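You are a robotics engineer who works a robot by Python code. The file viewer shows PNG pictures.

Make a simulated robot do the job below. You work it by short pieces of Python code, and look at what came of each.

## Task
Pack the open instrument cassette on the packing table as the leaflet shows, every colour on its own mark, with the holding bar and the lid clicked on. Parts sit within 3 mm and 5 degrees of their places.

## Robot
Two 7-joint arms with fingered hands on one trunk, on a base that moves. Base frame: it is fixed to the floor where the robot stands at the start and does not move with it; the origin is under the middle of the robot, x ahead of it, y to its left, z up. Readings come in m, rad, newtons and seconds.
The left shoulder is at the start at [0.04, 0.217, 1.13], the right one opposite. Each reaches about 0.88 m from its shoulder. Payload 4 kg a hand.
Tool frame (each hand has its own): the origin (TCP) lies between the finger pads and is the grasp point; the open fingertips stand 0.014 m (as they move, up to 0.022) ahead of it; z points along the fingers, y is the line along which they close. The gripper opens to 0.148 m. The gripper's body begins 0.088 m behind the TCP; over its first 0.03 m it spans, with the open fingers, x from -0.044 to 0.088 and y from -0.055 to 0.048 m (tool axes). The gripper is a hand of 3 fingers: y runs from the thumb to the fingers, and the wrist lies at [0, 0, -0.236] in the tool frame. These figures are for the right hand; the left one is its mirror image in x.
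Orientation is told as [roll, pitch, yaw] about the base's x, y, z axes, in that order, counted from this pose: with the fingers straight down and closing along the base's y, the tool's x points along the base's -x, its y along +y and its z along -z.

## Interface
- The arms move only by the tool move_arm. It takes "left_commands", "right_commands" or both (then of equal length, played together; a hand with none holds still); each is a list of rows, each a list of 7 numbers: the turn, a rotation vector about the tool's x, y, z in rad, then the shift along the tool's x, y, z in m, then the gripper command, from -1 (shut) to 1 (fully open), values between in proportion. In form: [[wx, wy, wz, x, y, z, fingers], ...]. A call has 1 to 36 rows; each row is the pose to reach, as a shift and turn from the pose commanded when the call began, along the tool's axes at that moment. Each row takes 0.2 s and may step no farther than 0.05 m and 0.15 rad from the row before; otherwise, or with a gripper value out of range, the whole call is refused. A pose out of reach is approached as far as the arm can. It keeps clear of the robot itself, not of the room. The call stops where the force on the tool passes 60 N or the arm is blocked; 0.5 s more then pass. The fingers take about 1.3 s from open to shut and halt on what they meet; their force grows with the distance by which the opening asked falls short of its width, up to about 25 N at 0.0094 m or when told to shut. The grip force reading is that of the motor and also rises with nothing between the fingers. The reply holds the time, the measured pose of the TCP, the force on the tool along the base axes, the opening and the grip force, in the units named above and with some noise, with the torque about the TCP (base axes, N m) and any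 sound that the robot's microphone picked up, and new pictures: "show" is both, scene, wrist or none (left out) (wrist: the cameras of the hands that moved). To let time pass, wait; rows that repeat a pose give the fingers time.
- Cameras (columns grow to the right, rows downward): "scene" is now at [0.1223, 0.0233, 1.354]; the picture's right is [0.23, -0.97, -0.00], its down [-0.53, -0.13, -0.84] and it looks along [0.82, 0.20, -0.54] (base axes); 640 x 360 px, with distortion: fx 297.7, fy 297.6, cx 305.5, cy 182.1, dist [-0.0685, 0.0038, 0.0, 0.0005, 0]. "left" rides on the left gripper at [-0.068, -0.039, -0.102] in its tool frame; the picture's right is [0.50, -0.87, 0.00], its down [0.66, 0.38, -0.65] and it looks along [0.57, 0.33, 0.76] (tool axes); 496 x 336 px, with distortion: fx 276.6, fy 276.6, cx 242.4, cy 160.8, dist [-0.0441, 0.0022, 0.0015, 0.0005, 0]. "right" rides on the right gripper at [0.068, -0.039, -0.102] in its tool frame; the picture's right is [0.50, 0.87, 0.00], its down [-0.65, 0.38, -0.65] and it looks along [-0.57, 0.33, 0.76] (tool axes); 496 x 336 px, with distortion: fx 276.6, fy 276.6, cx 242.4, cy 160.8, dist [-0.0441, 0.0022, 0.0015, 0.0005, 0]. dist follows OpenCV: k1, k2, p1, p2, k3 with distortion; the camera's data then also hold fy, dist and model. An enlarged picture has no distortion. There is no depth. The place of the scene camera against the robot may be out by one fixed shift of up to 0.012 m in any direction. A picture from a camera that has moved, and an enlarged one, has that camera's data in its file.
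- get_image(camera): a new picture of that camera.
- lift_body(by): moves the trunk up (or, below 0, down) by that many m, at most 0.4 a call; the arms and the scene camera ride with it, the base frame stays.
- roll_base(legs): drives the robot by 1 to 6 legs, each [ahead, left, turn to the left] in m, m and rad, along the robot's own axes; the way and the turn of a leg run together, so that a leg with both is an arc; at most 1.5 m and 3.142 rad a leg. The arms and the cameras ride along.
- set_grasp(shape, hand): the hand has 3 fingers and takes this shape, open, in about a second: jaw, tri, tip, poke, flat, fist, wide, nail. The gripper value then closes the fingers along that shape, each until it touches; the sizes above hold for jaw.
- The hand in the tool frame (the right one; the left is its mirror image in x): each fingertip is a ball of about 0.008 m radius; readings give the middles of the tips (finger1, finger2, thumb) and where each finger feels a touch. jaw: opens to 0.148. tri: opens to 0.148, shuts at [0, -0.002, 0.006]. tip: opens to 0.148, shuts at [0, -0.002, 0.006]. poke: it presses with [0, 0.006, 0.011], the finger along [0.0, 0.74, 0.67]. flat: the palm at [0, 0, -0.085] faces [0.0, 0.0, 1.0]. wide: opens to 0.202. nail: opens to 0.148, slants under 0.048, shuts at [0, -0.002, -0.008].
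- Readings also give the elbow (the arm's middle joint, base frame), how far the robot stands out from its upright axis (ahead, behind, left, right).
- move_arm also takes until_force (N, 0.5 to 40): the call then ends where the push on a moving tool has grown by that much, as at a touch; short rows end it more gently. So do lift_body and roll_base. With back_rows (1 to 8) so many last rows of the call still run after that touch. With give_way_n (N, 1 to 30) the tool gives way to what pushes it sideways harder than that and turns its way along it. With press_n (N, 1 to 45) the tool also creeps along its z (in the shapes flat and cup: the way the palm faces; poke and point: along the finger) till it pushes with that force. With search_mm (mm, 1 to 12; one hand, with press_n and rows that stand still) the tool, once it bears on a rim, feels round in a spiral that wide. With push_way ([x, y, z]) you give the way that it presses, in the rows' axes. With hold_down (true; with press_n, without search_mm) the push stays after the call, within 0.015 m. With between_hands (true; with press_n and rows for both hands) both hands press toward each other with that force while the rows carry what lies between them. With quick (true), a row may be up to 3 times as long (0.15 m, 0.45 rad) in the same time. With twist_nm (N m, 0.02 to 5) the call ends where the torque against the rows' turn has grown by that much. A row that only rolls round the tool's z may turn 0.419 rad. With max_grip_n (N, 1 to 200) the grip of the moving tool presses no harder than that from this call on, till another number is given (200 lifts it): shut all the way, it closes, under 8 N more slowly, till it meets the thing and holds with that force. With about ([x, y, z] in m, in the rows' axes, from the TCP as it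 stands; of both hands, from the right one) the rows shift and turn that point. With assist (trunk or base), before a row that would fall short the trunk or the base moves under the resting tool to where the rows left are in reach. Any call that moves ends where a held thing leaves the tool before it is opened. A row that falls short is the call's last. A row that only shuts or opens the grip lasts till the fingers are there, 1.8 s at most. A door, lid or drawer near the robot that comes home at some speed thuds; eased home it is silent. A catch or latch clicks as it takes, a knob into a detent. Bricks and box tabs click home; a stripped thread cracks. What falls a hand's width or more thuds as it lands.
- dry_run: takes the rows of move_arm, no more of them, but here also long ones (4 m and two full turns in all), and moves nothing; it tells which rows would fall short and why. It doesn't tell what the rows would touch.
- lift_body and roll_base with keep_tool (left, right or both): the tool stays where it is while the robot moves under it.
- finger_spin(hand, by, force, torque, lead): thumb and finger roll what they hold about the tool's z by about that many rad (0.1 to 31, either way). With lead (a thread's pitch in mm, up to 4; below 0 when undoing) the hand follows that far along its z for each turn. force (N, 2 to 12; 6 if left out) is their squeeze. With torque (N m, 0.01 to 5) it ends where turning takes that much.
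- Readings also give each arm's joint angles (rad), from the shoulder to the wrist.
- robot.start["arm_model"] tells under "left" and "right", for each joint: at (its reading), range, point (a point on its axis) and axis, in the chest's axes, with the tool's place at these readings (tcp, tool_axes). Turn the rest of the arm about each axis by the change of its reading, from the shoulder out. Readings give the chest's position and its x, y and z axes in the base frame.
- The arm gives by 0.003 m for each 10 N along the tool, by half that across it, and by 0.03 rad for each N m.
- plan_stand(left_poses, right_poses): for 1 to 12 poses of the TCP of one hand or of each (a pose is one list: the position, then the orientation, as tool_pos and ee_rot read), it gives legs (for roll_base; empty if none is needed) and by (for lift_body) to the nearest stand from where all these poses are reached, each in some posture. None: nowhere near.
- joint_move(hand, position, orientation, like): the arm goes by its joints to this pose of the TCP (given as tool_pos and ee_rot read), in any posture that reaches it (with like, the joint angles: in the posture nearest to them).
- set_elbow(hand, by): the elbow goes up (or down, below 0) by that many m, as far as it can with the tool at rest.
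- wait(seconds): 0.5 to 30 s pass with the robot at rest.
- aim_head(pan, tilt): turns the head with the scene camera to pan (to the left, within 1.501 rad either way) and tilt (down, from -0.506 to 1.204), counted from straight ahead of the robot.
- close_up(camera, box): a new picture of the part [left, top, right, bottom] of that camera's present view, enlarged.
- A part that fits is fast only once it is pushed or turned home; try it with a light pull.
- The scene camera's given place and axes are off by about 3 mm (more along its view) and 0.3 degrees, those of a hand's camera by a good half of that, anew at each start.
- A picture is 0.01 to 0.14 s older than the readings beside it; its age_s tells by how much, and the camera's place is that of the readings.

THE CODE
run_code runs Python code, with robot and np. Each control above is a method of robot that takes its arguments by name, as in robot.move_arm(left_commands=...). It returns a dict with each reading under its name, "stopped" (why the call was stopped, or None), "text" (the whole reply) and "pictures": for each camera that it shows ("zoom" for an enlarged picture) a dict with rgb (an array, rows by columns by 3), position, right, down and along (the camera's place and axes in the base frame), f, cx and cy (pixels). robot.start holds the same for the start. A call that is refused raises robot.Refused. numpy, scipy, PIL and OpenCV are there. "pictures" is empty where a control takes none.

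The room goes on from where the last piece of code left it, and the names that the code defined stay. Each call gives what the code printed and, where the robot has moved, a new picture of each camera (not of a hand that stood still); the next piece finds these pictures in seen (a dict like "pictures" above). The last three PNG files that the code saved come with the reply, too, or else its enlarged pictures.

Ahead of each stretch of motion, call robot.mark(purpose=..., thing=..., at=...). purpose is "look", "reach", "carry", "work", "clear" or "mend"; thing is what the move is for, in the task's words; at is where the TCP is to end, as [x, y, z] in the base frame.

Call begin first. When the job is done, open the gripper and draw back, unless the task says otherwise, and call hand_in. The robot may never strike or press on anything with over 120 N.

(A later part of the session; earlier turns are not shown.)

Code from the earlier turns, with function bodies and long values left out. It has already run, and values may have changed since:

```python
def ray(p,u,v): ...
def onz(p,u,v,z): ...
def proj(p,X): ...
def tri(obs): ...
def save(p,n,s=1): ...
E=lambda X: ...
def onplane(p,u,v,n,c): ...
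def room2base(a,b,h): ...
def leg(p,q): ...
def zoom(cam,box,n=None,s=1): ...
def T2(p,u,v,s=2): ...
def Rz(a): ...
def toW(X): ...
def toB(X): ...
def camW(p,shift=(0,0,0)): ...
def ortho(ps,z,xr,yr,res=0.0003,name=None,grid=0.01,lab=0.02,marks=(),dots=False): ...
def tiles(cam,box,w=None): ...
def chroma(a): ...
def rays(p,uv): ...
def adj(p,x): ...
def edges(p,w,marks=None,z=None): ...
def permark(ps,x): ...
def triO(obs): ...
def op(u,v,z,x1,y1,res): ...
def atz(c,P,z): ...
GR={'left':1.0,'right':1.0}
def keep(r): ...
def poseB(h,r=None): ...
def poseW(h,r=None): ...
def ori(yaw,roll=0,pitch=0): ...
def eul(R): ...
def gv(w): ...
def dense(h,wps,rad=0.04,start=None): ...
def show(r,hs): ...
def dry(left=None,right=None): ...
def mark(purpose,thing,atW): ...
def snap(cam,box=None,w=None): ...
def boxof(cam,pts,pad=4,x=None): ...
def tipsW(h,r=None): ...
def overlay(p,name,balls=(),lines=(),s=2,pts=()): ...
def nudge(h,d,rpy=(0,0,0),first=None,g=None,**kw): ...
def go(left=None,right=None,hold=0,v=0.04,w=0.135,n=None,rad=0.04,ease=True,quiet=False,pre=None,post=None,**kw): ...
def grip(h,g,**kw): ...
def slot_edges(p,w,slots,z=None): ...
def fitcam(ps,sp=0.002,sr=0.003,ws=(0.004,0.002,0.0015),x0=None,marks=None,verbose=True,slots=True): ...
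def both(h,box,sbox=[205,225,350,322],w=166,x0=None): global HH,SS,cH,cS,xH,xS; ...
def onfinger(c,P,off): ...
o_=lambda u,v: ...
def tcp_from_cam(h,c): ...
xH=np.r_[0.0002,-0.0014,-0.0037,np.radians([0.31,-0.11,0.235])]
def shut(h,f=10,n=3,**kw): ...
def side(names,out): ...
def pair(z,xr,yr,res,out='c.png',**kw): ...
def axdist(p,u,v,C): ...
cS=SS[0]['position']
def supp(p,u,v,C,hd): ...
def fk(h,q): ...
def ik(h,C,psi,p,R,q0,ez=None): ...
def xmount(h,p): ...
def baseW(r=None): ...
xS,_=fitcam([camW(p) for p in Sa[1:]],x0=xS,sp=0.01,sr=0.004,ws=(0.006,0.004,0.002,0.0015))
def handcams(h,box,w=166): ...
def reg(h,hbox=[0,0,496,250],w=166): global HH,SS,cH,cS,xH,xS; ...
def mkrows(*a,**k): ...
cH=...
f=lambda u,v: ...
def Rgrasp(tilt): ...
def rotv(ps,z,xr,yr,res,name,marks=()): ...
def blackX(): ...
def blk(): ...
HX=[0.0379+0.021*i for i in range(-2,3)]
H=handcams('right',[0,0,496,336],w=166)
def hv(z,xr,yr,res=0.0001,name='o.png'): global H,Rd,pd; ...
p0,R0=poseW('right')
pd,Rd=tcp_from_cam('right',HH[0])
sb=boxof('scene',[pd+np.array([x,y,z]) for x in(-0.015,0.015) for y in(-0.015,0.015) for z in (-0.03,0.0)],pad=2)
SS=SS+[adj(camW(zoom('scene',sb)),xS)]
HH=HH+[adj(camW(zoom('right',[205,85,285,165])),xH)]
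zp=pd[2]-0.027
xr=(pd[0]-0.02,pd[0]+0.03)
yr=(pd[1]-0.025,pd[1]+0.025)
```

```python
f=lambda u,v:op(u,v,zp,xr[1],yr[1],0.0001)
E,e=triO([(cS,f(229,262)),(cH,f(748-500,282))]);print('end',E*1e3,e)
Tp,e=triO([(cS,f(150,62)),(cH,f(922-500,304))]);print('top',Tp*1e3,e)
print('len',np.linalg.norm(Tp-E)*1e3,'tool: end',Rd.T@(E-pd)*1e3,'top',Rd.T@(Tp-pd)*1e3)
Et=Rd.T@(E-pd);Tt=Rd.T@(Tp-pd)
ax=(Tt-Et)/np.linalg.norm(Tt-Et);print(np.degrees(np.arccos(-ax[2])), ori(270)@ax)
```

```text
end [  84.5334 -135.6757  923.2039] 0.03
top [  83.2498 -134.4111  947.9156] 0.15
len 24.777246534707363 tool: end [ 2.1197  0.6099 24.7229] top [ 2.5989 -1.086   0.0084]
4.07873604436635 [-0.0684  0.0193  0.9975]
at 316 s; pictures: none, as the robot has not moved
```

```python
ortho(HH,0.8946,(-0.02,0.095),(-0.14,-0.11),0.00012,'a.png',grid=0.005,lab=0.01,marks=[(x,-0.1245) for x in HX])
r=go(right=[(np.array([0.078,-0.1235,0.9275]),ori(270),None)],v=0.008,hold=1)
def aim(hx,hy=-0.1246,L=0.0247):
    global HH,pd,Rd,zp,xr,yr
    reg('right',[0,0,496,250])
    HH=HH+[adj(camW(zoom('right',[205,85,285,165])),xH)]
    pd,Rd=tcp_from_cam('right',HH[0])
    xr=(hx-0.02,hx+0.02);yr=(hy-0.025,hy+0.025);zp=pd[2]-L
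    Ew=pd+Rd@Et;print('end expected',Ew*1e3)
    ortho(HH,zp,xr,yr,0.0001,'t1.png',grid=0.005,lab=0.01,marks=[(hx,hy)])
    ortho(HH,0.8946,xr,yr,0.0001,'t2.png',grid=0.005,lab=0.01,marks=[(hx,hy)]);side(['t1.png','t2.png'],'c.png')
aim(HX[4])
```

```text
t 317.8 stopped: None
  right W mm [  77.7 -122.8  926.9] rpy [  0.23  -0.23 -89.91] F [ 0.4  0.1 -0.4] w 0.0063 grip 2.9 q [1.461, 0.716, -1.655, 1.754, -2.217, 1.724, -1.826]
    tips [[0.0102, 0.0062, 0.0058], [-0.0112, 0.0059, 0.0067], [0.0002, -0.0099, 0.0058]]
  | right_touch: [[0.0041, 0.0045, 0.006], [-0.0051, 0.004, 0.0065], [0.0, -0.0039, 0.0047]]
  | right joints allow a turn about the tool's z of: [5.236, -1.222]
edges 1049 inl 988 rms mm 0.135 shift mm [-7.99  1.59 -1.71] rot deg [-0.008 -0.058 -0.208] bias 0.06
edges 202 inl 202 rms mm 0.060 shift mm [-0.03 -4.41 -2.56] rot deg [-0.051 -0.266 -0.053] bias -0.05
derived tcp [  79.9 -126.5  926. ] [  0.47  -0.22 -89.89] dx [-1.2 -1.3  0.3] cS [-0.342  -0.2634  1.4391] cH [ 0.04   -0.0582  1.0274]
end expected [  80.7449 -124.5127  901.2914]
at 318 s; pictures: scene, right, a.png, c.png
```

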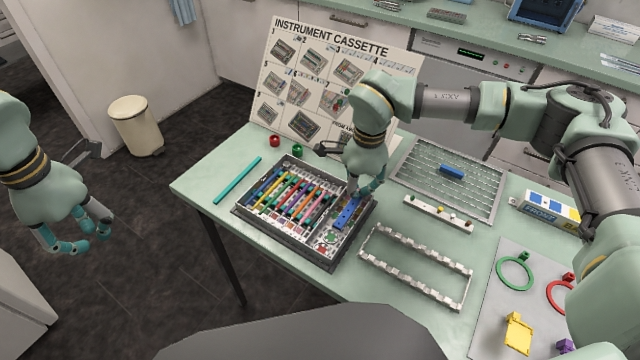

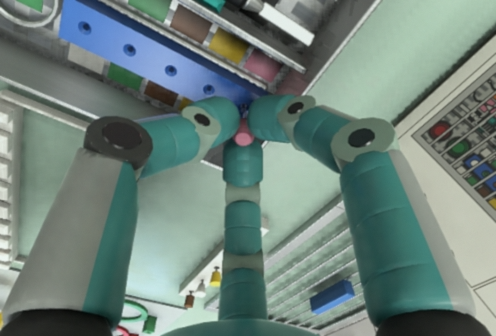

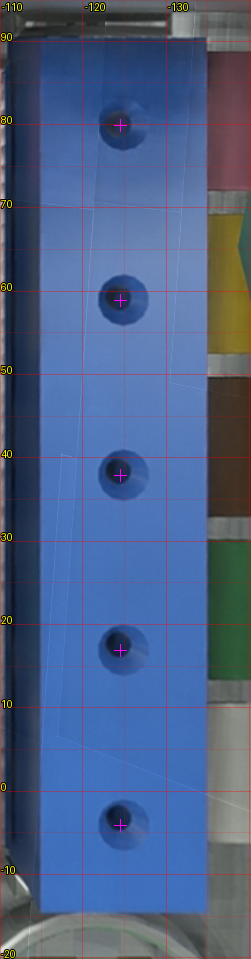

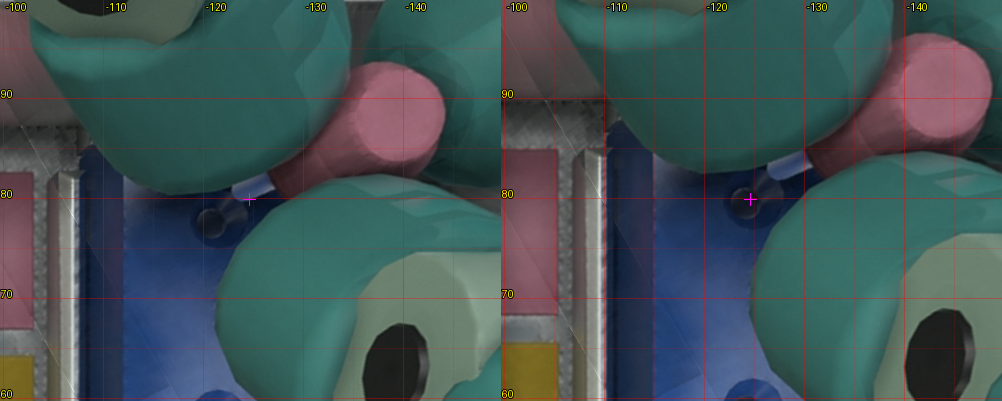

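```python
r=nudge('right',[-0.7,-0.7,-15],first=-1.5,until_force=1.5,v=0.003)
aim(HX[4],-0.1249)
```

```text
t 319.7 stopped: stopped in row 7 (right hand): the force on the tool changed by as much as was asked; the commanded pose now lies on the row's line, as far along as the tool got
  right W mm [  76.4 -122.6  916.2] rpy [  0.23  -0.34 -90.03] F [-1.2 -0.5 -0.3] w 0.0062 grip 3.5 q [1.44, 0.712, -1.658, 1.749, -2.227, 1.705, -1.813]
    tips [[0.0102, 0.0062, 0.0058], [-0.0112, 0.0059, 0.0067], [0.0002, -0.0099, 0.0058]]
  | right_touch: [[0.0042, 0.0044, 0.0057], [-0.0074, 0.0055, 0.0065], [-0.0001, -0.004, 0.0049]]
  | right joints allow a turn about the tool's z of: [5.236, -1.222]
  | stopped in row 7 (right hand): the force on the tool changed by as much as was asked; the commanded pose now lies on the row's line, as far along as the tool got
edges 1014 inl 957 rms mm 0.137 shift mm [-8.04  1.55 -1.57] rot deg [-0.011 -0.061 -0.206] bias 0.06
edges 188 inl 187 rms mm 0.058 shift mm [ 0.98 -4.25 -2.08] rot deg [-0.057 -0.236  0.091] bias -0.04
derived tcp [  78.8 -126.9  914.6] [  0.46  -0.29 -90.03] dx [-0.1 -1.1  0.8] cS [-0.3422 -0.2632  1.4392] cH [ 0.039  -0.0584  1.0159]
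end expected [  79.5846 -124.9302  889.8525]
at 320 s; pictures: scene, right, c.png
```

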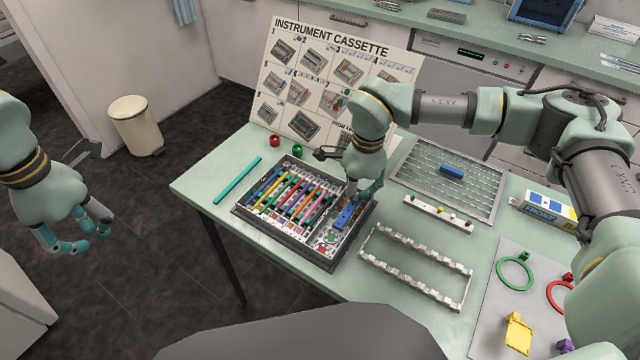

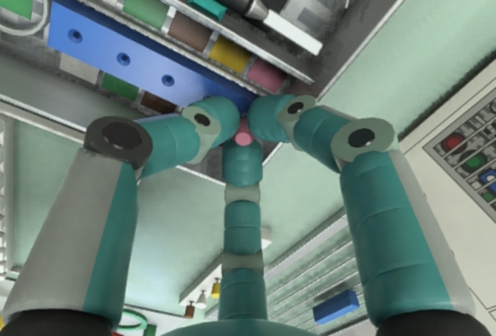

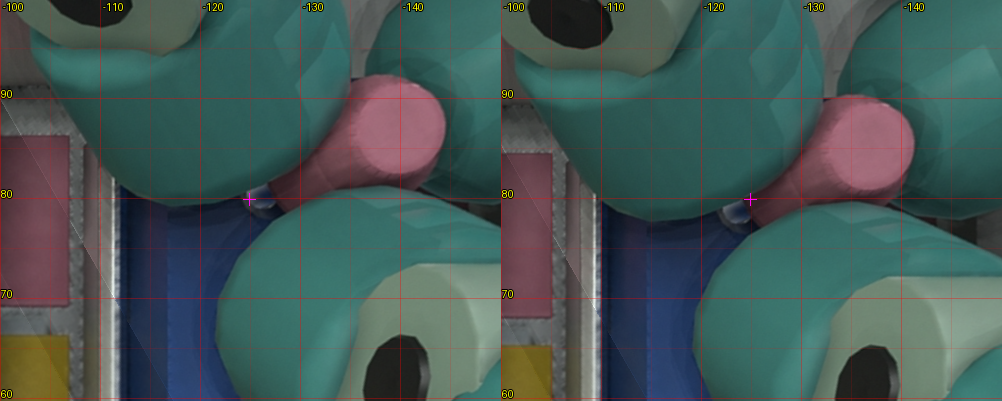

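```python
def letgo(w=0.0145,ups=(0.0008,0.004,0.008)):
    p0,R0=poseW('right');g=gv(w)
    rows=[[0,0,0,*map(float,R0.T@np.array([0,0,u])),g] for u in ups]
    r=keep(robot.move_arm(right_commands=rows));GR['right']=g;show(r,['right']);return r
mark('clear','pink polisher',[0.076,-0.1226,0.925])
r=letgo()
aim(HX[4],-0.1249,L=0.014)
```

```text
t 322.0 stopped: None
  right W mm [  79.1 -122.   924.7] rpy [  0.23  -0.23 -90.03] F [-1.2  0.4  0.7] w 0.0145 grip 0.2 q [1.456, 0.716, -1.658, 1.751, -2.217, 1.717, -1.82]
    tips [[0.0132, 0.0075, 0.0066], [-0.0155, 0.0095, 0.0063], [-0.0004, -0.0154, 0.0065]]
  | right_touch: [-, [-0.0181, 0.0153, 0.0112], -]
  | right joints allow a turn about the tool's z of: [5.236, -1.222]
edges 1037 inl 979 rms mm 0.132 shift mm [-8.2   1.76 -1.62] rot deg [-0.022 -0.075 -0.216] bias 0.06
edges 213 inl 213 rms mm 0.060 shift mm [ 0.76 -4.41 -3.09] rot deg [-0.028 -0.249  0.033] bias -0.05
derived tcp [  79.9 -126.8  922.7] [  0.46  -0.23 -90.05] dx [-0.3 -1.3 -0.2] cS [-0.3424 -0.2632  1.4392] cH [ 0.0402 -0.0583  1.0241]
end expected [  80.7184 -124.7489  897.973 ]
at 322 s; pictures: scene, right, c.png
```

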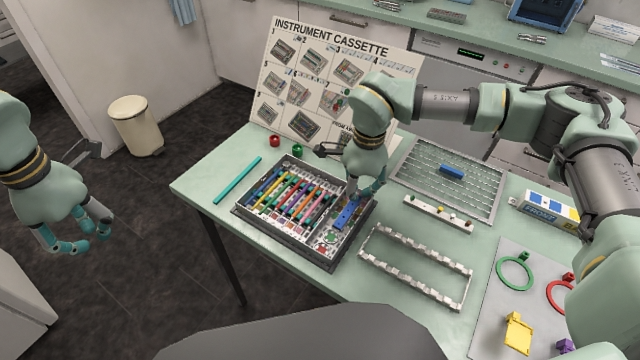

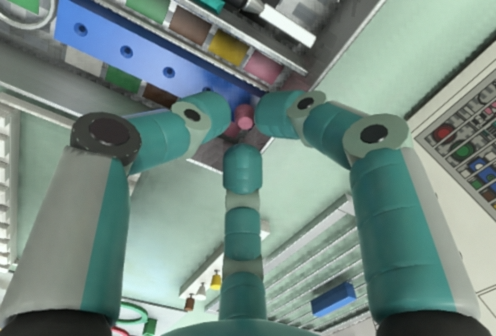

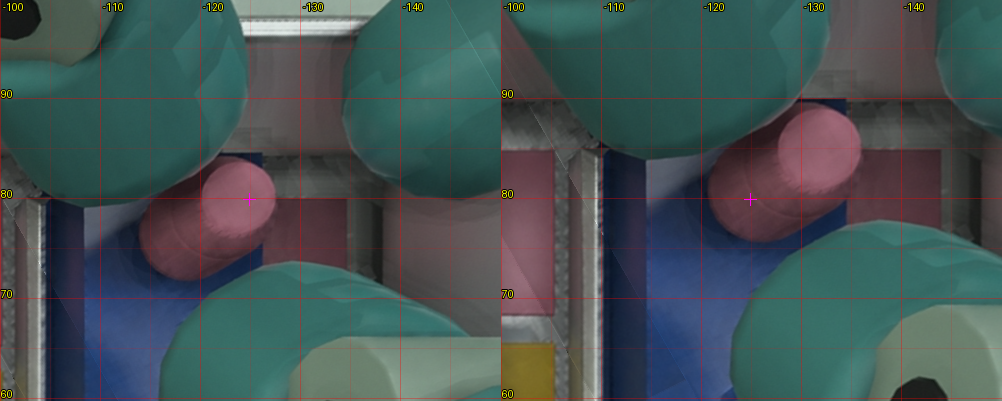

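```python
def topick(name,y,yaw=270):
    p0,R0=poseW('right');R1=ori(yaw)
    c=np.array([0.1498,y,0.9255])-R1@np.array([0.0024,-0.0013,0])-np.array([0.002,-0.0027,0])
    mark('reach',name,[c[0],c[1],0.909])
    r=go(right=[(np.r_[p0[:2],0.943],R0,GR['right']),(np.r_[c[:2]+0.08*(p0[:2]-c[:2]),0.943],R1,gv(0.0195)),(c,R1,None)],v=0.03,rad=0.012,hold=1)
    hv2(y)
def hv2(y,z=0.907):
    global H,pd,Rd,G
    H=handcams('right',[100,30,400,250],w=100)
    pd,Rd=tcp_from_cam('right',H[0]);G=pd+Rd@np.array([0.0024,-0.0013,0]);print('grip centre',G*1e3,eul(Rd),'cam',H[0]['position']*1e3)
    ortho(H,z,(0.125,0.175),(y-0.04,y+0.04),0.0001,'o.png',marks=[G[:2]],grid=0.005,lab=0.01)
topick('yellow polisher',-0.297)
```

```text
t 325.0 stopped: None
  right W mm [ 148.  -298.2  923.7] rpy [  0.06  -0.23 -90.09] F [-0.5  0.7  0.4] w 0.0182 grip 0.1 q [1.47, 1.192, -1.709, 1.927, -2.182, 1.632, -2.084]
    tips [[0.0148, 0.0086, 0.0063], [-0.0155, 0.0095, 0.0063], [0.0003, -0.0178, 0.0064]]
  | right joints allow a turn about the tool's z of: [5.585, -0.873]
grip centre [ 148.5078 -298.0462  922.6363] [  0.3017  -0.1157 -90.0091] cam [ 110.2816 -232.2346 1024.3036]
at 325 s; pictures: scene, right, o.png
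```

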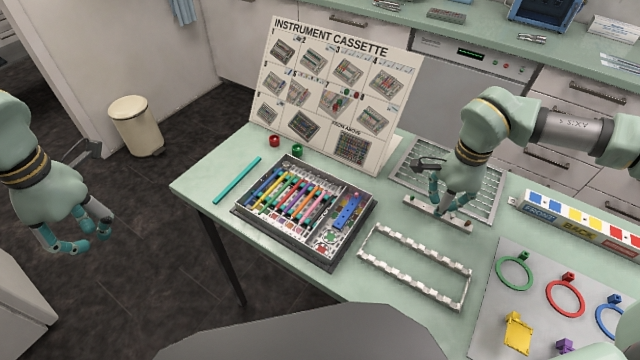

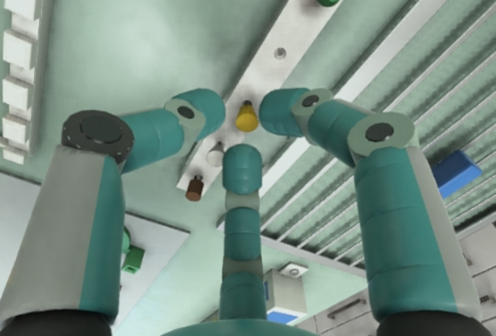

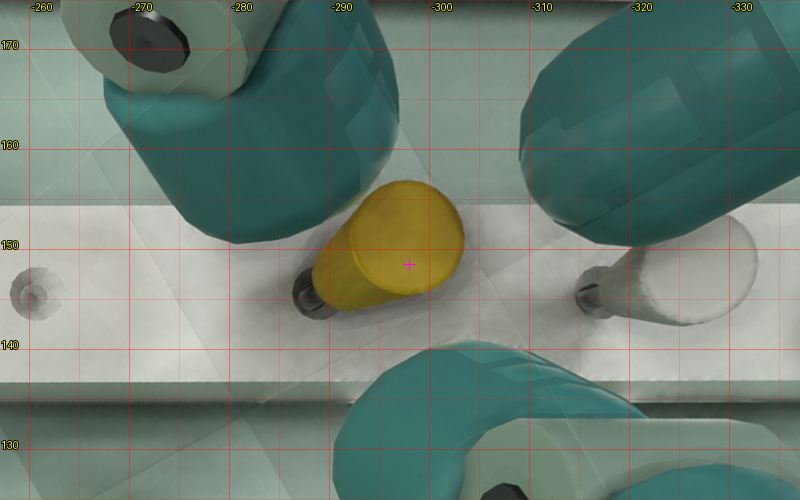

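```python
r=nudge('right',[1.9,0.4,-14.3],first=-5,until_force=2,v=0.004)
hv2(-0.297)
```

```text
t 326.6 stopped: None
  right W mm [ 150.6 -298.1  910.5] rpy [  0.06  -0.23 -90.09] F [ 0.7  0.2 -0.3] w 0.0182 grip 0.0 q [1.438, 1.185, -1.712, 1.902, -2.183, 1.597, -2.08]
    tips [[0.0148, 0.0086, 0.0063], [-0.0155, 0.0095, 0.0063], [0.0003, -0.0178, 0.0064]]
  | right joints allow a turn about the tool's z of: [5.585, -0.873]
grip centre [ 151.9434 -298.7151  908.7551] [  0.184   -0.1983 -89.9909] cam [ 113.9055 -232.7689 1010.4058]
at 327 s; pictures: scene, right, o.png
```

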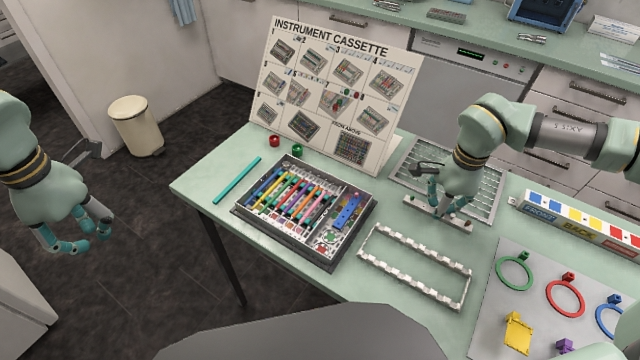

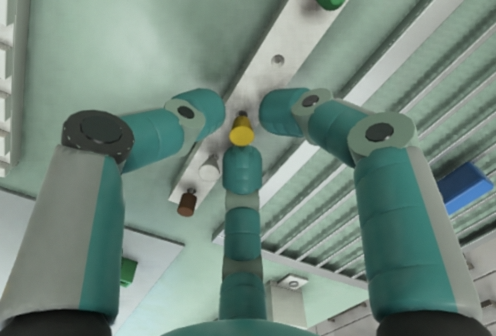

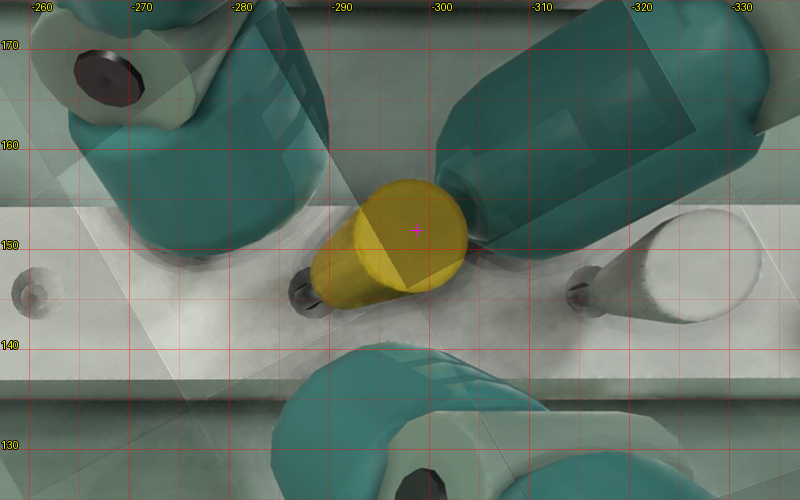

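```python
def carrypol(name,hx,yaw=270,z=0.9295):
    global Ttop
    r=shut('right',3,n=4)
    assert r['right_width']>0.002 and 'right_touch' in r
    hv2(float(poseW('right')[0][1]),0.907);Ttop=pd[2]-0.9070;print('TCP above head top',Ttop*1e3)
    p0,R0=poseW('right');R1=ori(yaw)
    c=np.array([hx,-0.1249,z])-R1@np.array([0.0024,-0.0013,0])-np.array([0.0022,-0.0040,0])
    mark('carry',name,[c[0],c[1],0.917])
    r=go(right=[(p0+np.array([0,0,0.016]),R0,None)],v=0.006,ease=False,until_force=6,quiet=True)
    if r['stopped']: show(r,['right']);return
    r=go(right=[(np.r_[p0[:2]+0.04*(c[:2]-p0[:2]),0.948],R0,None),(np.r_[c[:2]+0.04*(p0[:2]-c[:2]),0.948],R1,None),(c,R1,None)],v=0.025,rad=0.012,hold=1)
    aim(hx,-0.1249,L=0.0247+Ttop)
carrypol('yellow polisher',HX[3])
```

```text
t 328.2 stopped: None
  right W mm [ 150.4 -298.2  910.3] rpy [  0.06  -0.23 -90.09] F [0.3 0.2 0. ] w 0.0085 grip 3.1 q [1.438, 1.185, -1.712, 1.902, -2.185, 1.595, -2.08]
    tips [[0.0119, 0.0055, 0.0065], [-0.0095, 0.0048, 0.0062], [-0.0002, -0.012, 0.005]]
  | left_mean force: [-0.08, 0.18, 0.14]
  | right_mean force: [0.03, 0.03, 0.32]
  | right_touch: [[0.0054, 0.0019, 0.0051], [-0.0037, 0.0017, 0.0048], [0.0008, -0.0049, 0.0044]]
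  | right joints allow a turn about the tool's z of: [5.585, -0.873]
grip centre [ 151.8822 -298.8506  908.4632] [  0.1983  -0.197  -90.0092] cam [ 113.84   -232.8947 1010.106 ]
TCP above head top 1.4759952103129415
t 332.5 stopped: None
  right W mm [  56.1 -123.1  930.8] rpy [ -0.23   0.17 -90.09] F [-0.3 -0.4  0.2] w 0.0088 grip 3.2 q [1.463, 0.714, -1.651, 1.826, -2.22, 1.73, -1.752]
    tips [[0.0109, 0.0049, 0.0068], [-0.0095, 0.0048, 0.0062], [-0.0002, -0.012, 0.005]]
  | right_touch: [[0.0062, 0.0023, 0.0053], [-0.0042, 0.0025, 0.005], [0.0005, -0.0066, 0.0051]]
  | right joints allow a turn about the tool's z of: [5.236, -1.396]
edges 971 inl 912 rms mm 0.136 shift mm [-8.11  1.59 -1.68] rot deg [-0.006 -0.067 -0.216] bias 0.06
edges 226 inl 216 rms mm 0.089 shift mm [ 0.62 -5.16 -2.78] rot deg [-0.076 -0.26   0.077] bias -0.03
derived tcp [  58.2 -127.6  929.8] [  0.03   0.19 -90.09] dx [-0.5 -2.1  0.1] cS [-0.3423 -0.2633  1.4391] cH [ 0.0193 -0.0599  1.032 ]
end expected [  58.8728 -125.3927  905.1024]
at 333 s; pictures: scene, right, o.png, c.png
```

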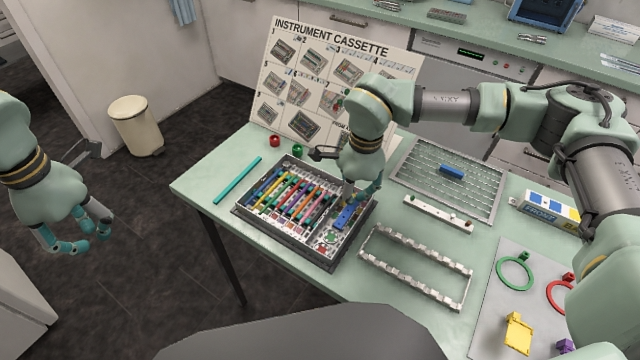

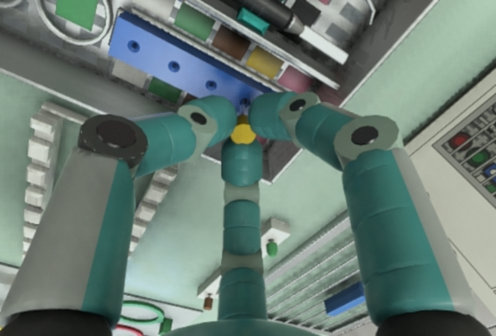

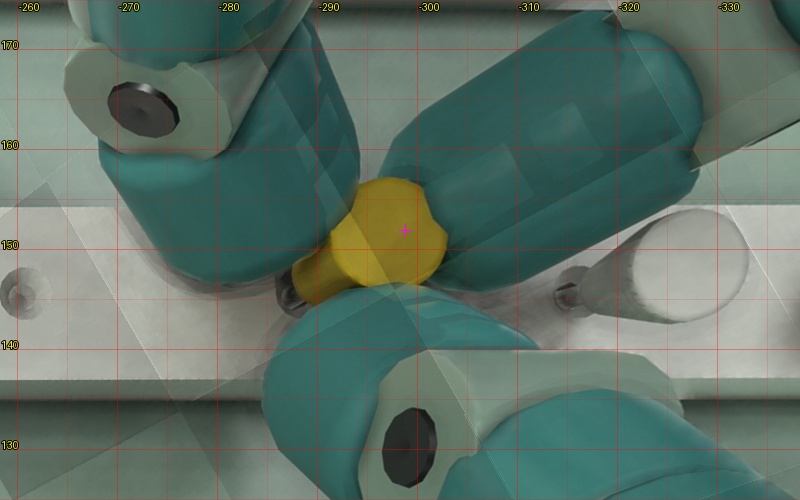

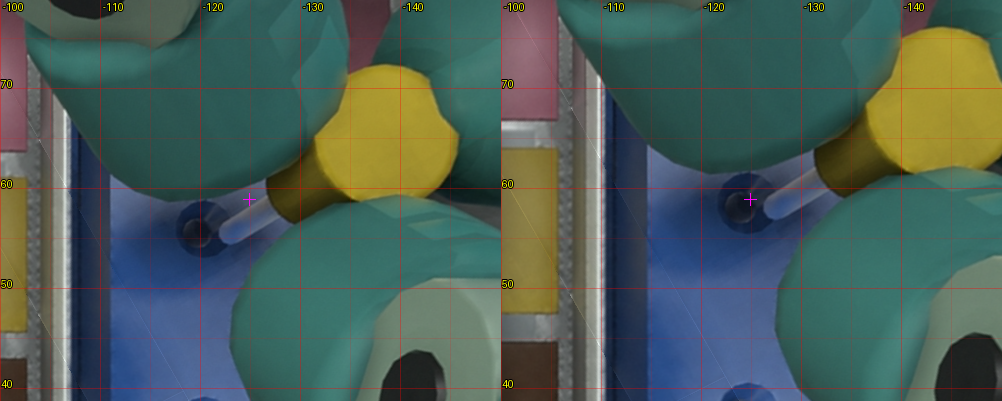

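```python
r=nudge('right',[2.6,-1.3,-5.5],v=0.003)
aim(HX[3],-0.1249,L=0.0247+Ttop)
```

```text
t 333.8 stopped: None
  right W mm [  60.2 -125.9  926.4] rpy [ -0.23   0.17 -90.09] F [-0.  -0.5  0.7] w 0.0088 grip 2.7 q [1.454, 0.717, -1.655, 1.815, -2.224, 1.717, -1.761]
    tips [[0.0109, 0.0049, 0.0068], [-0.0095, 0.0048, 0.0062], [-0.0002, -0.012, 0.005]]
  | right_touch: [[0.0064, 0.002, 0.0046], [-0.0039, 0.002, 0.0049], [0.0012, -0.0056, 0.0047]]
  | right joints allow a turn about the tool's z of: [5.236, -1.396]
edges 974 inl 907 rms mm 0.135 shift mm [-8.1   1.53 -1.63] rot deg [-0.004 -0.064 -0.213] bias 0.06
edges 201 inl 191 rms mm 0.071 shift mm [ 0.59 -4.96 -3.72] rot deg [-0.063 -0.278 -0.033] bias -0.03
derived tcp [  61.9 -129.   924.5] [  0.02   0.26 -90.04] dx [-0.5 -1.9 -0.8] cS [-0.3422 -0.2634  1.4392] cH [ 0.023  -0.0614  1.0268]
end expected [  62.5636 -126.7681  899.7747]
at 334 s; pictures: scene, right, c.png
```

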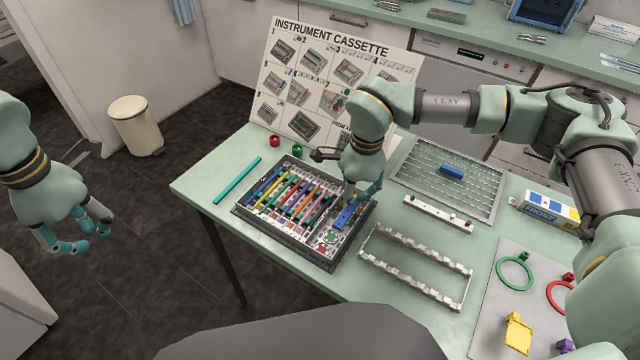

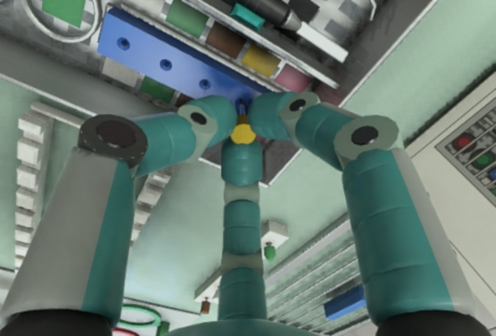

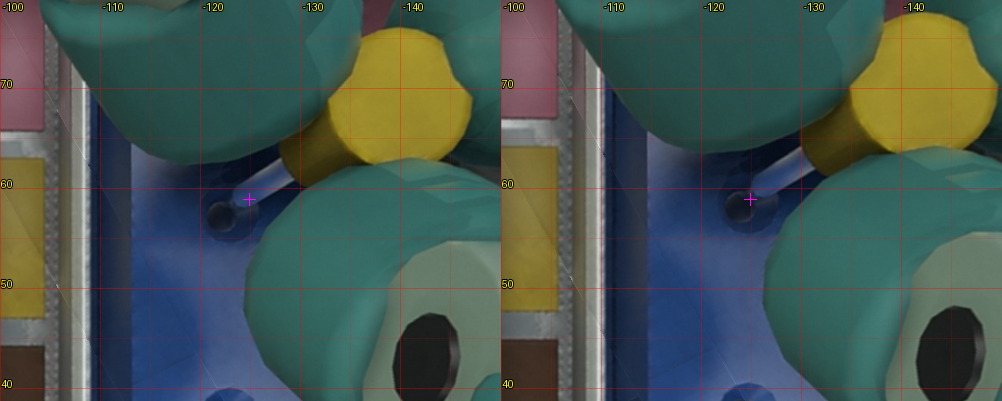

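```python
r=nudge('right',[-0.3,-0.1,-13],until_force=1.5,v=0.003)
aim(HX[3],-0.1249,L=0.0247+Ttop)
```

```text
t 335.5 stopped: None
  right W mm [  59.6 -124.   913.7] rpy [ -0.23   0.29 -90.09] F [-0.5 -0.3  1.7] w 0.0079 grip 2.8 q [1.428, 0.712, -1.66, 1.803, -2.236, 1.693, -1.752]
    tips [[0.0107, 0.0059, 0.0062], [-0.0086, 0.0052, 0.0059], [0.0001, -0.0095, 0.0053]]
  | right_touch: [[0.0065, 0.0031, 0.0052], [-0.0037, 0.002, 0.0054], [0.0005, -0.0039, 0.0053]]
  | right joints allow a turn about the tool's z of: [5.236, -1.396]
edges 917 inl 855 rms mm 0.138 shift mm [-8.06  1.57 -1.65] rot deg [-0.01  -0.06  -0.218] bias 0.07
edges 195 inl 191 rms mm 0.077 shift mm [ 0.66 -3.89 -3.01] rot deg [-0.045 -0.277  0.   ] bias -0.03
derived tcp [  61.6 -128.3  911.5] [  0.02   0.26 -90.06] dx [-0.4 -0.8 -0.1] cS [-0.3423 -0.2633  1.4392] cH [ 0.0226 -0.0607  1.0138]
end expected [  62.2074 -126.0387  886.7763]
at 336 s; pictures: scene, right, c.png
```

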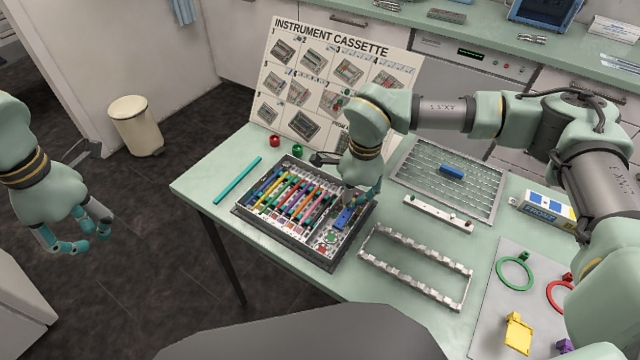

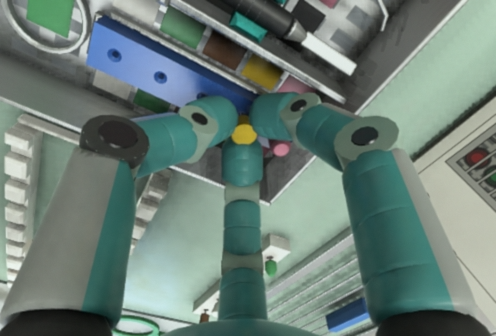

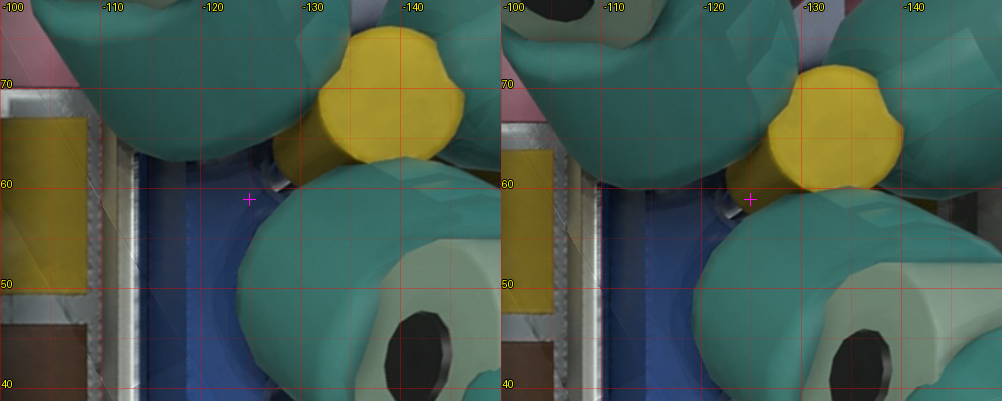

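```python
mark('clear','yellow polisher',[0.0596,-0.124,0.93])
r=letgo(0.0155,(0.0005,0.004,0.010))
aim(HX[3],-0.1249,L=pd[2]+0.010-0.909)
```

```text
t 337.0 stopped: None
  right W mm [  59.5 -124.7  920.9] rpy [ -0.23   0.17 -90.09] F [ 0.1 -0.4 -0.1] w 0.0166 grip 0.0 q [1.447, 0.716, -1.658, 1.815, -2.227, 1.709, -1.754]
    tips [[0.0135, 0.008, 0.0062], [-0.0137, 0.0075, 0.0051], [-0.0004, -0.016, 0.0059]]
  | right joints allow a turn about the tool's z of: [5.236, -1.396]
edges 947 inl 885 rms mm 0.138 shift mm [-8.04  1.58 -1.63] rot deg [-0.001 -0.06  -0.216] bias 0.07
edges 231 inl 219 rms mm 0.087 shift mm [ 0.4  -5.23 -3.47] rot deg [-0.08  -0.268  0.083] bias -0.03
derived tcp [  60.8 -128.7  920.6] [  0.09   0.24 -90.08] dx [-0.7 -2.1 -0.5] cS [-0.3423 -0.2633  1.4392] cH [ 0.0217 -0.0611  1.0228]
end expected [  61.4501 -126.5029  895.899 ]
at 337 s; pictures: scene, right, c.png
```

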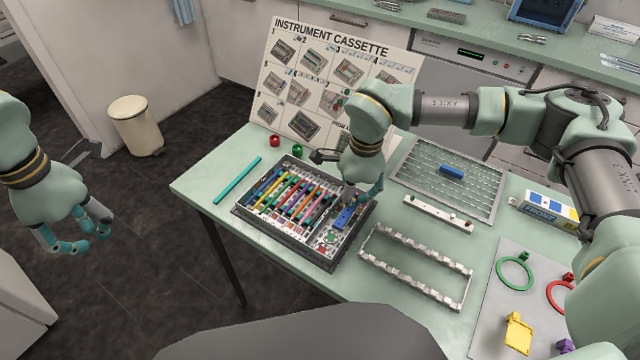

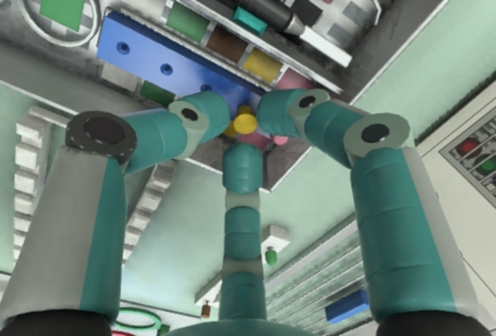

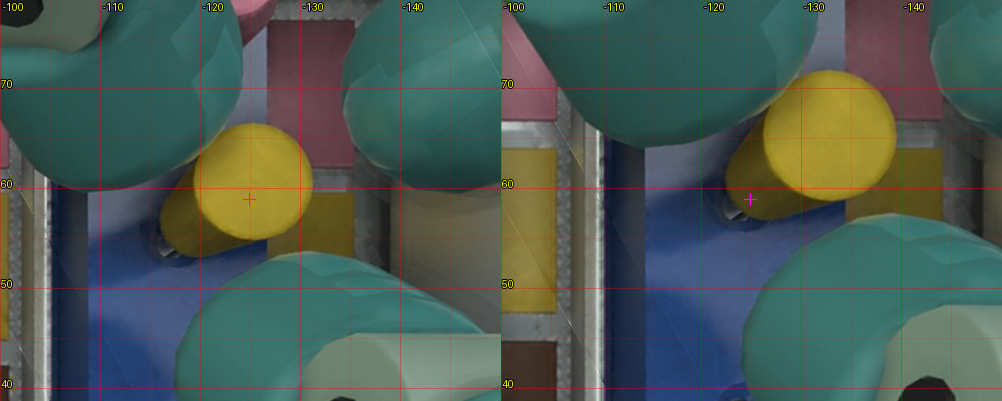

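```python
topick('brown polisher',-0.3612)
```

```text
t 340.5 stopped: None
  right W mm [ 149.1 -362.4  925.9] rpy [  0.11   0.   -90.03] F [-1.   0.1  0. ] w 0.0203 grip 0.0 q [1.47, 1.368, -1.723, 2.002, -2.178, 1.613, -2.176]
    tips [[0.0155, 0.009, 0.0062], [-0.015, 0.0087, 0.0052], [0.0003, -0.0179, 0.0056]]
  | right joints allow a turn about the tool's z of: [5.236, -0.873]
grip centre [ 149.8604 -363.0474  923.3585] [  0.1942  -0.029  -89.9876] cam [ 111.8008 -297.404  1025.1969]
at 340 s; pictures: scene, right, o.png
```

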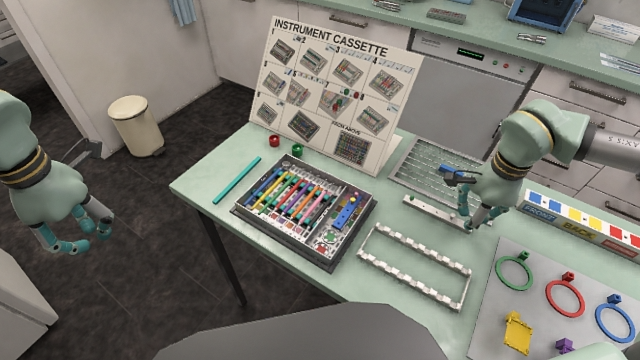

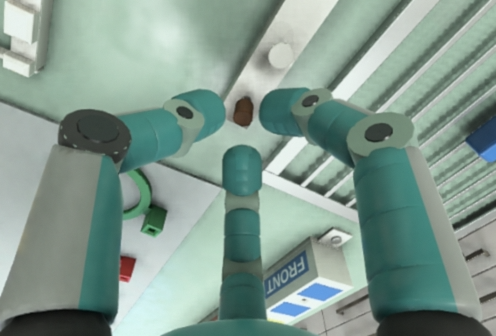

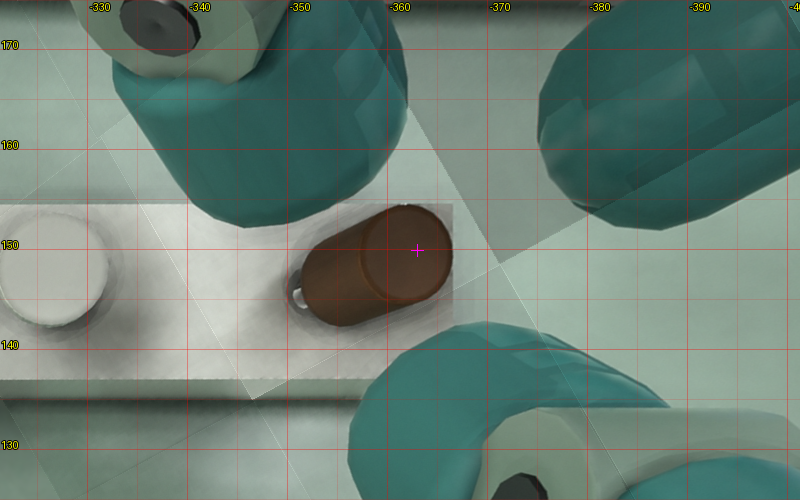

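```python
r=nudge('right',[0,-0.2,-14.5],until_force=2,v=0.004)
hv2(-0.3612)
```

```text
t 342.0 stopped: None
  right W mm [ 149.8 -360.3  912.1] rpy [  0.11   0.   -90.03] F [ 0.5 -0.5 -0.4] w 0.0203 grip 0.1 q [1.438, 1.354, -1.73, 1.984, -2.182, 1.569, -2.157]
    tips [[0.0155, 0.009, 0.0062], [-0.015, 0.0087, 0.0052], [0.0003, -0.0179, 0.0056]]
  | right joints allow a turn about the tool's z of: [5.236, -0.873]
grip centre [ 150.9117 -362.2826  910.2389] [  0.184   -0.0185 -90.0285] cam [ 112.9169 -296.6309 1012.0961]
at 342 s; pictures: scene, right, o.png
```

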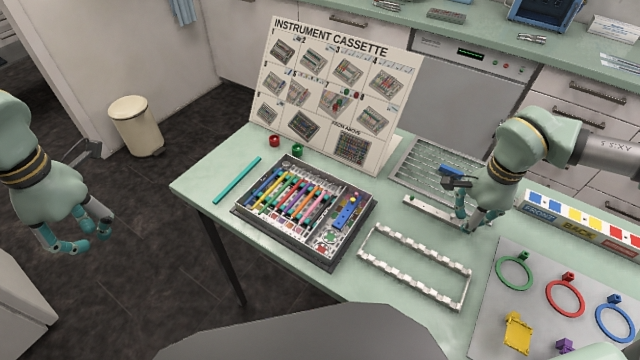

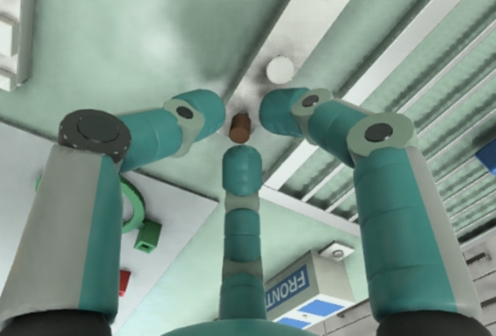

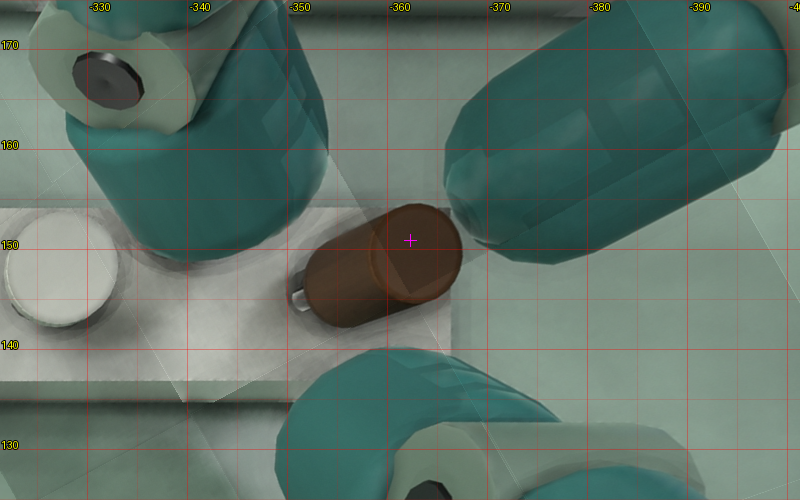

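```python
def carrypol(name,hx,d=(0,0,0),yaw=270,z=0.9275,ztop=0.907):
    global Ttop
    p0,R0=poseW('right');dd=[float(x) for x in R0.T@np.array(d)*1e-3];g=GR['right']
    rows=([[0,0,0,*dd,g]]*2 if any(d) else [])+[[0,0,0,*dd,-1]]*4
    r=keep(robot.move_arm(right_commands=rows,max_grip_n=3));GR['right']=-1;show(r,['right'])
    assert r['right_width']>0.002 and 'right_touch' in r
    hv2(float(poseW('right')[0][1]),ztop);Ttop=pd[2]-0.9070;print('TCP above head top',Ttop*1e3)
    p0,R0=poseW('right');R1=ori(yaw)
    c=np.array([hx,-0.1249,z])-R1@np.array([0.0036,-0.0018,0])-np.array([0.002,-0.004,0])
    mark('carry',name,[c[0],c[1],0.915])
    r=go(right=[(p0+np.array([0,0,0.016]),R0,None)],v=0.006,ease=False,until_force=6,quiet=True)
    if r['stopped']: show(r,['right']);return
    r=go(right=[(np.r_[p0[:2]+0.04*(c[:2]-p0[:2]),0.948],R0,None),(np.r_[c[:2]+0.04*(p0[:2]-c[:2]),0.948],R1,None),(c,R1,None)],v=0.025,rad=0.012,hold=1)
    aim(hx,-0.1249,L=0.0247+Ttop)
carrypol('brown polisher',HX[2],d=(-0.8,-1.2,-1.8))
```

```text
t 343.8 stopped: None
  right W mm [ 149.1 -361.4  910.3] rpy [  0.11   0.   -90.03] F [-0.6  0.5  0.2] w 0.0073 grip 3.5 q [1.431, 1.354, -1.731, 1.981, -2.182, 1.56, -2.155]
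    tips [[0.0084, 0.0047, 0.0057], [-0.01, 0.006, 0.0061], [-0.0008, -0.0122, 0.0058]]
  | left_mean force: [0.26, -0.03, -0.34]
  | right_mean force: [-0.15, -0.16, 0.06]
  | right_touch: [[0.0034, 0.0011, 0.0073], [-0.0048, 0.0016, 0.0064], [-0.0011, -0.006, 0.0048]]
  | right joints allow a turn about the tool's z of: [5.236, -0.873]
grip centre [ 150.1051 -361.042   908.4785] [  0.1589  -0.0658 -90.047 ] cam [ 112.1763 -295.2939 1010.2982]
TCP above head top 1.4848940241347641
t 349.1 stopped: None
  right W mm [  37.7 -127.7  927.1] rpy [ -0.34   0.34 -89.8 ] F [ 0.6 -0.8 -0.4] w 0.0073 grip 2.9 q [1.438, 0.712, -1.635, 1.888, -2.253, 1.747, -1.703]
    tips [[0.0084, 0.0047, 0.0057], [-0.01, 0.006, 0.0061], [-0.0008, -0.0122, 0.0058]]
  | right_touch: [[0.0027, 0.0008, 0.0065], [-0.0046, 0.0021, 0.006], [-0.0003, -0.0057, 0.0053]]
  | right joints allow a turn about the tool's z of: [5.061, -1.396]
edges 823 inl 761 rms mm 0.135 shift mm [-7.94  1.48 -1.36] rot deg [ 0.001 -0.039 -0.217] bias 0.07
edges 238 inl 235 rms mm 0.073 shift mm [ 0.62 -4.13 -1.98] rot deg [-0.026 -0.232  0.068] bias -0.03
derived tcp [  40.  -132.4  925.7] [ -0.09   0.23 -89.62] dx [-0.5 -1.   0.9] cS [-0.3422 -0.2634  1.4394] cH [ 0.0007 -0.065   1.028 ]
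end expected [  40.5442 -130.1396  900.978 ]
at 349 s; pictures: scene, right, o.png, c.png
```

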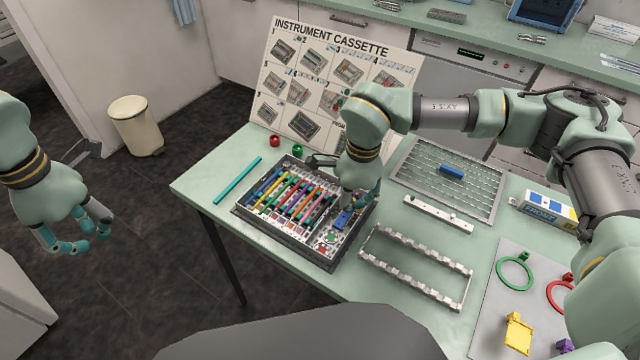

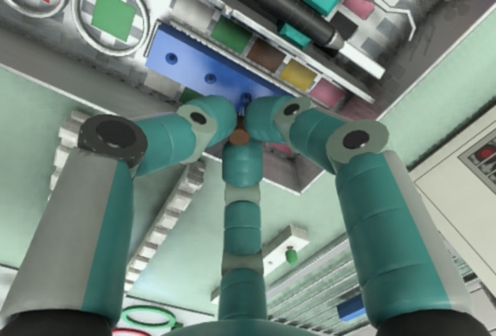

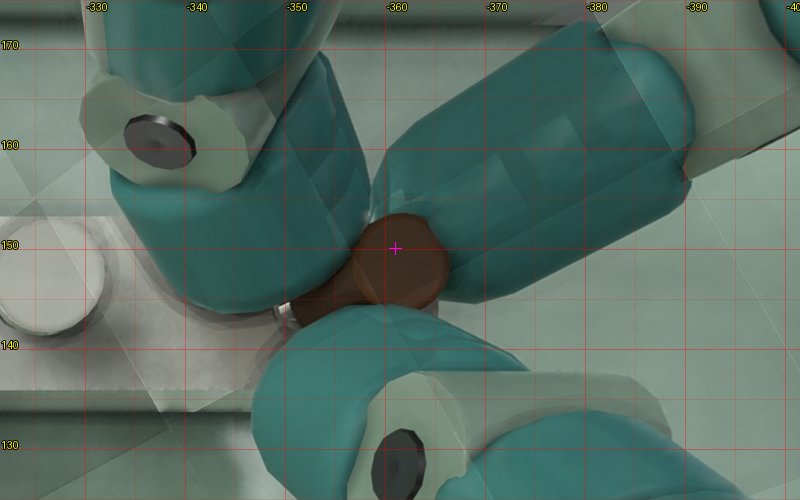

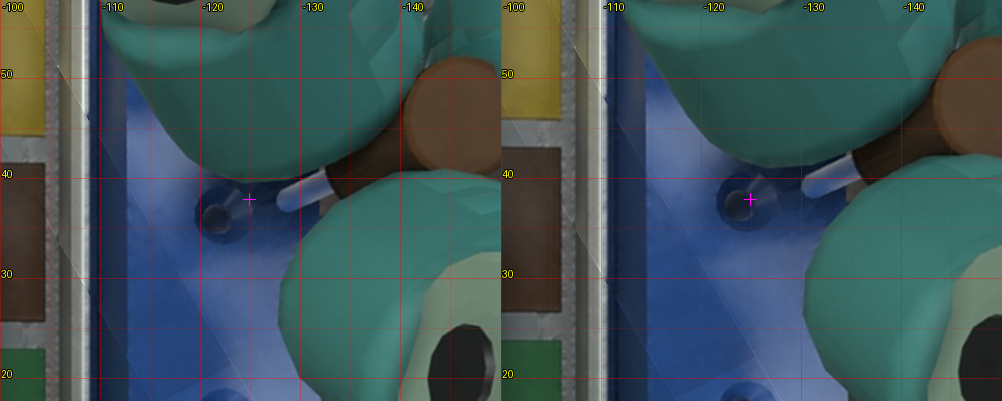

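```python
r=nudge('right',[-0.2,3.6,-1.0],v=0.002)
aim(HX[2],-0.1249,L=0.0247+Ttop)
```

```text
t 350.1 stopped: None
  right W mm [  37.1 -123.3  925.6] rpy [ -0.34   0.34 -89.8 ] F [ 0.1  0.1 -0.3] w 0.0073 grip 3.0 q [1.435, 0.698, -1.637, 1.873, -2.253, 1.745, -1.703]
    tips [[0.0084, 0.0047, 0.0057], [-0.01, 0.006, 0.0061], [-0.0008, -0.0122, 0.0058]]
  | right_touch: [[0.0028, 0.0008, 0.0063], [-0.0054, 0.0014, 0.0059], [-0.0013, -0.0062, 0.0052]]
  | right joints allow a turn about the tool's z of: [5.061, -1.396]
edges 840 inl 776 rms mm 0.136 shift mm [-8.04  1.41 -1.48] rot deg [ 0.007 -0.044 -0.213] bias 0.07
edges 254 inl 251 rms mm 0.072 shift mm [ 0.41 -4.53 -3.17] rot deg [-0.004 -0.187  0.064] bias -0.02
derived tcp [  38.8 -127.3  924.1] [ -0.07   0.16 -89.56] dx [-0.7 -1.4 -0.3] cS [-0.3422 -0.2635  1.4393] cH [-0.0006 -0.0599  1.0263]
end expected [  39.3127 -125.1277  899.3698]
at 350 s; pictures: scene, right, c.png
```

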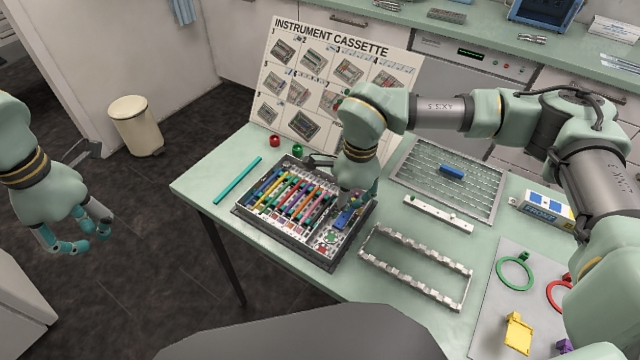

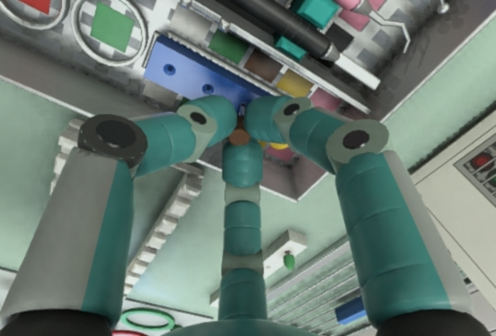

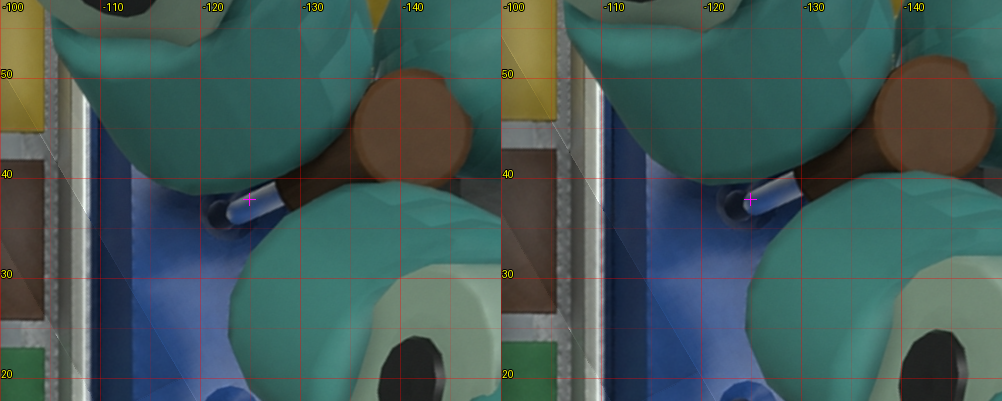

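```python
r=nudge('right',[0.7,-0.5,-12],first=-1.5,until_force=1.5,v=0.003)
aim(HX[2],-0.1249,L=0.0247+Ttop)
```

```text
t 351.9 stopped: None
  right W mm [  37.1 -123.2  915.1] rpy [ -0.23   0.34 -89.8 ] F [ 0.6 -0.2  1.1] w 0.0075 grip 2.9 q [1.415, 0.696, -1.642, 1.866, -2.265, 1.724, -1.696]
    tips [[0.0093, 0.0042, 0.0059], [-0.01, 0.006, 0.0061], [0.0003, -0.0135, 0.0066]]
  | right_touch: [[0.0028, 0.0015, 0.0071], [-0.0046, 0.0019, 0.0062], [-0.0017, -0.0065, 0.0057]]
  | right joints allow a turn about the tool's z of: [5.061, -1.396]
edges 794 inl 731 rms mm 0.132 shift mm [-7.87  1.29 -1.47] rot deg [ 0.014 -0.037 -0.216] bias 0.07
edges 241 inl 239 rms mm 0.076 shift mm [ 0.46 -3.76 -3.02] rot deg [-0.    -0.259  0.045] bias -0.02
derived tcp [  39.  -127.6  913.2] [ -0.06   0.22 -89.6 ] dx [-0.6 -0.7 -0.1] cS [-0.342  -0.2636  1.4393] cH [-0.0003 -0.0603  1.0155]
end expected [  39.606  -125.4262  888.4599]
at 352 s; pictures: scene, right, c.png
```

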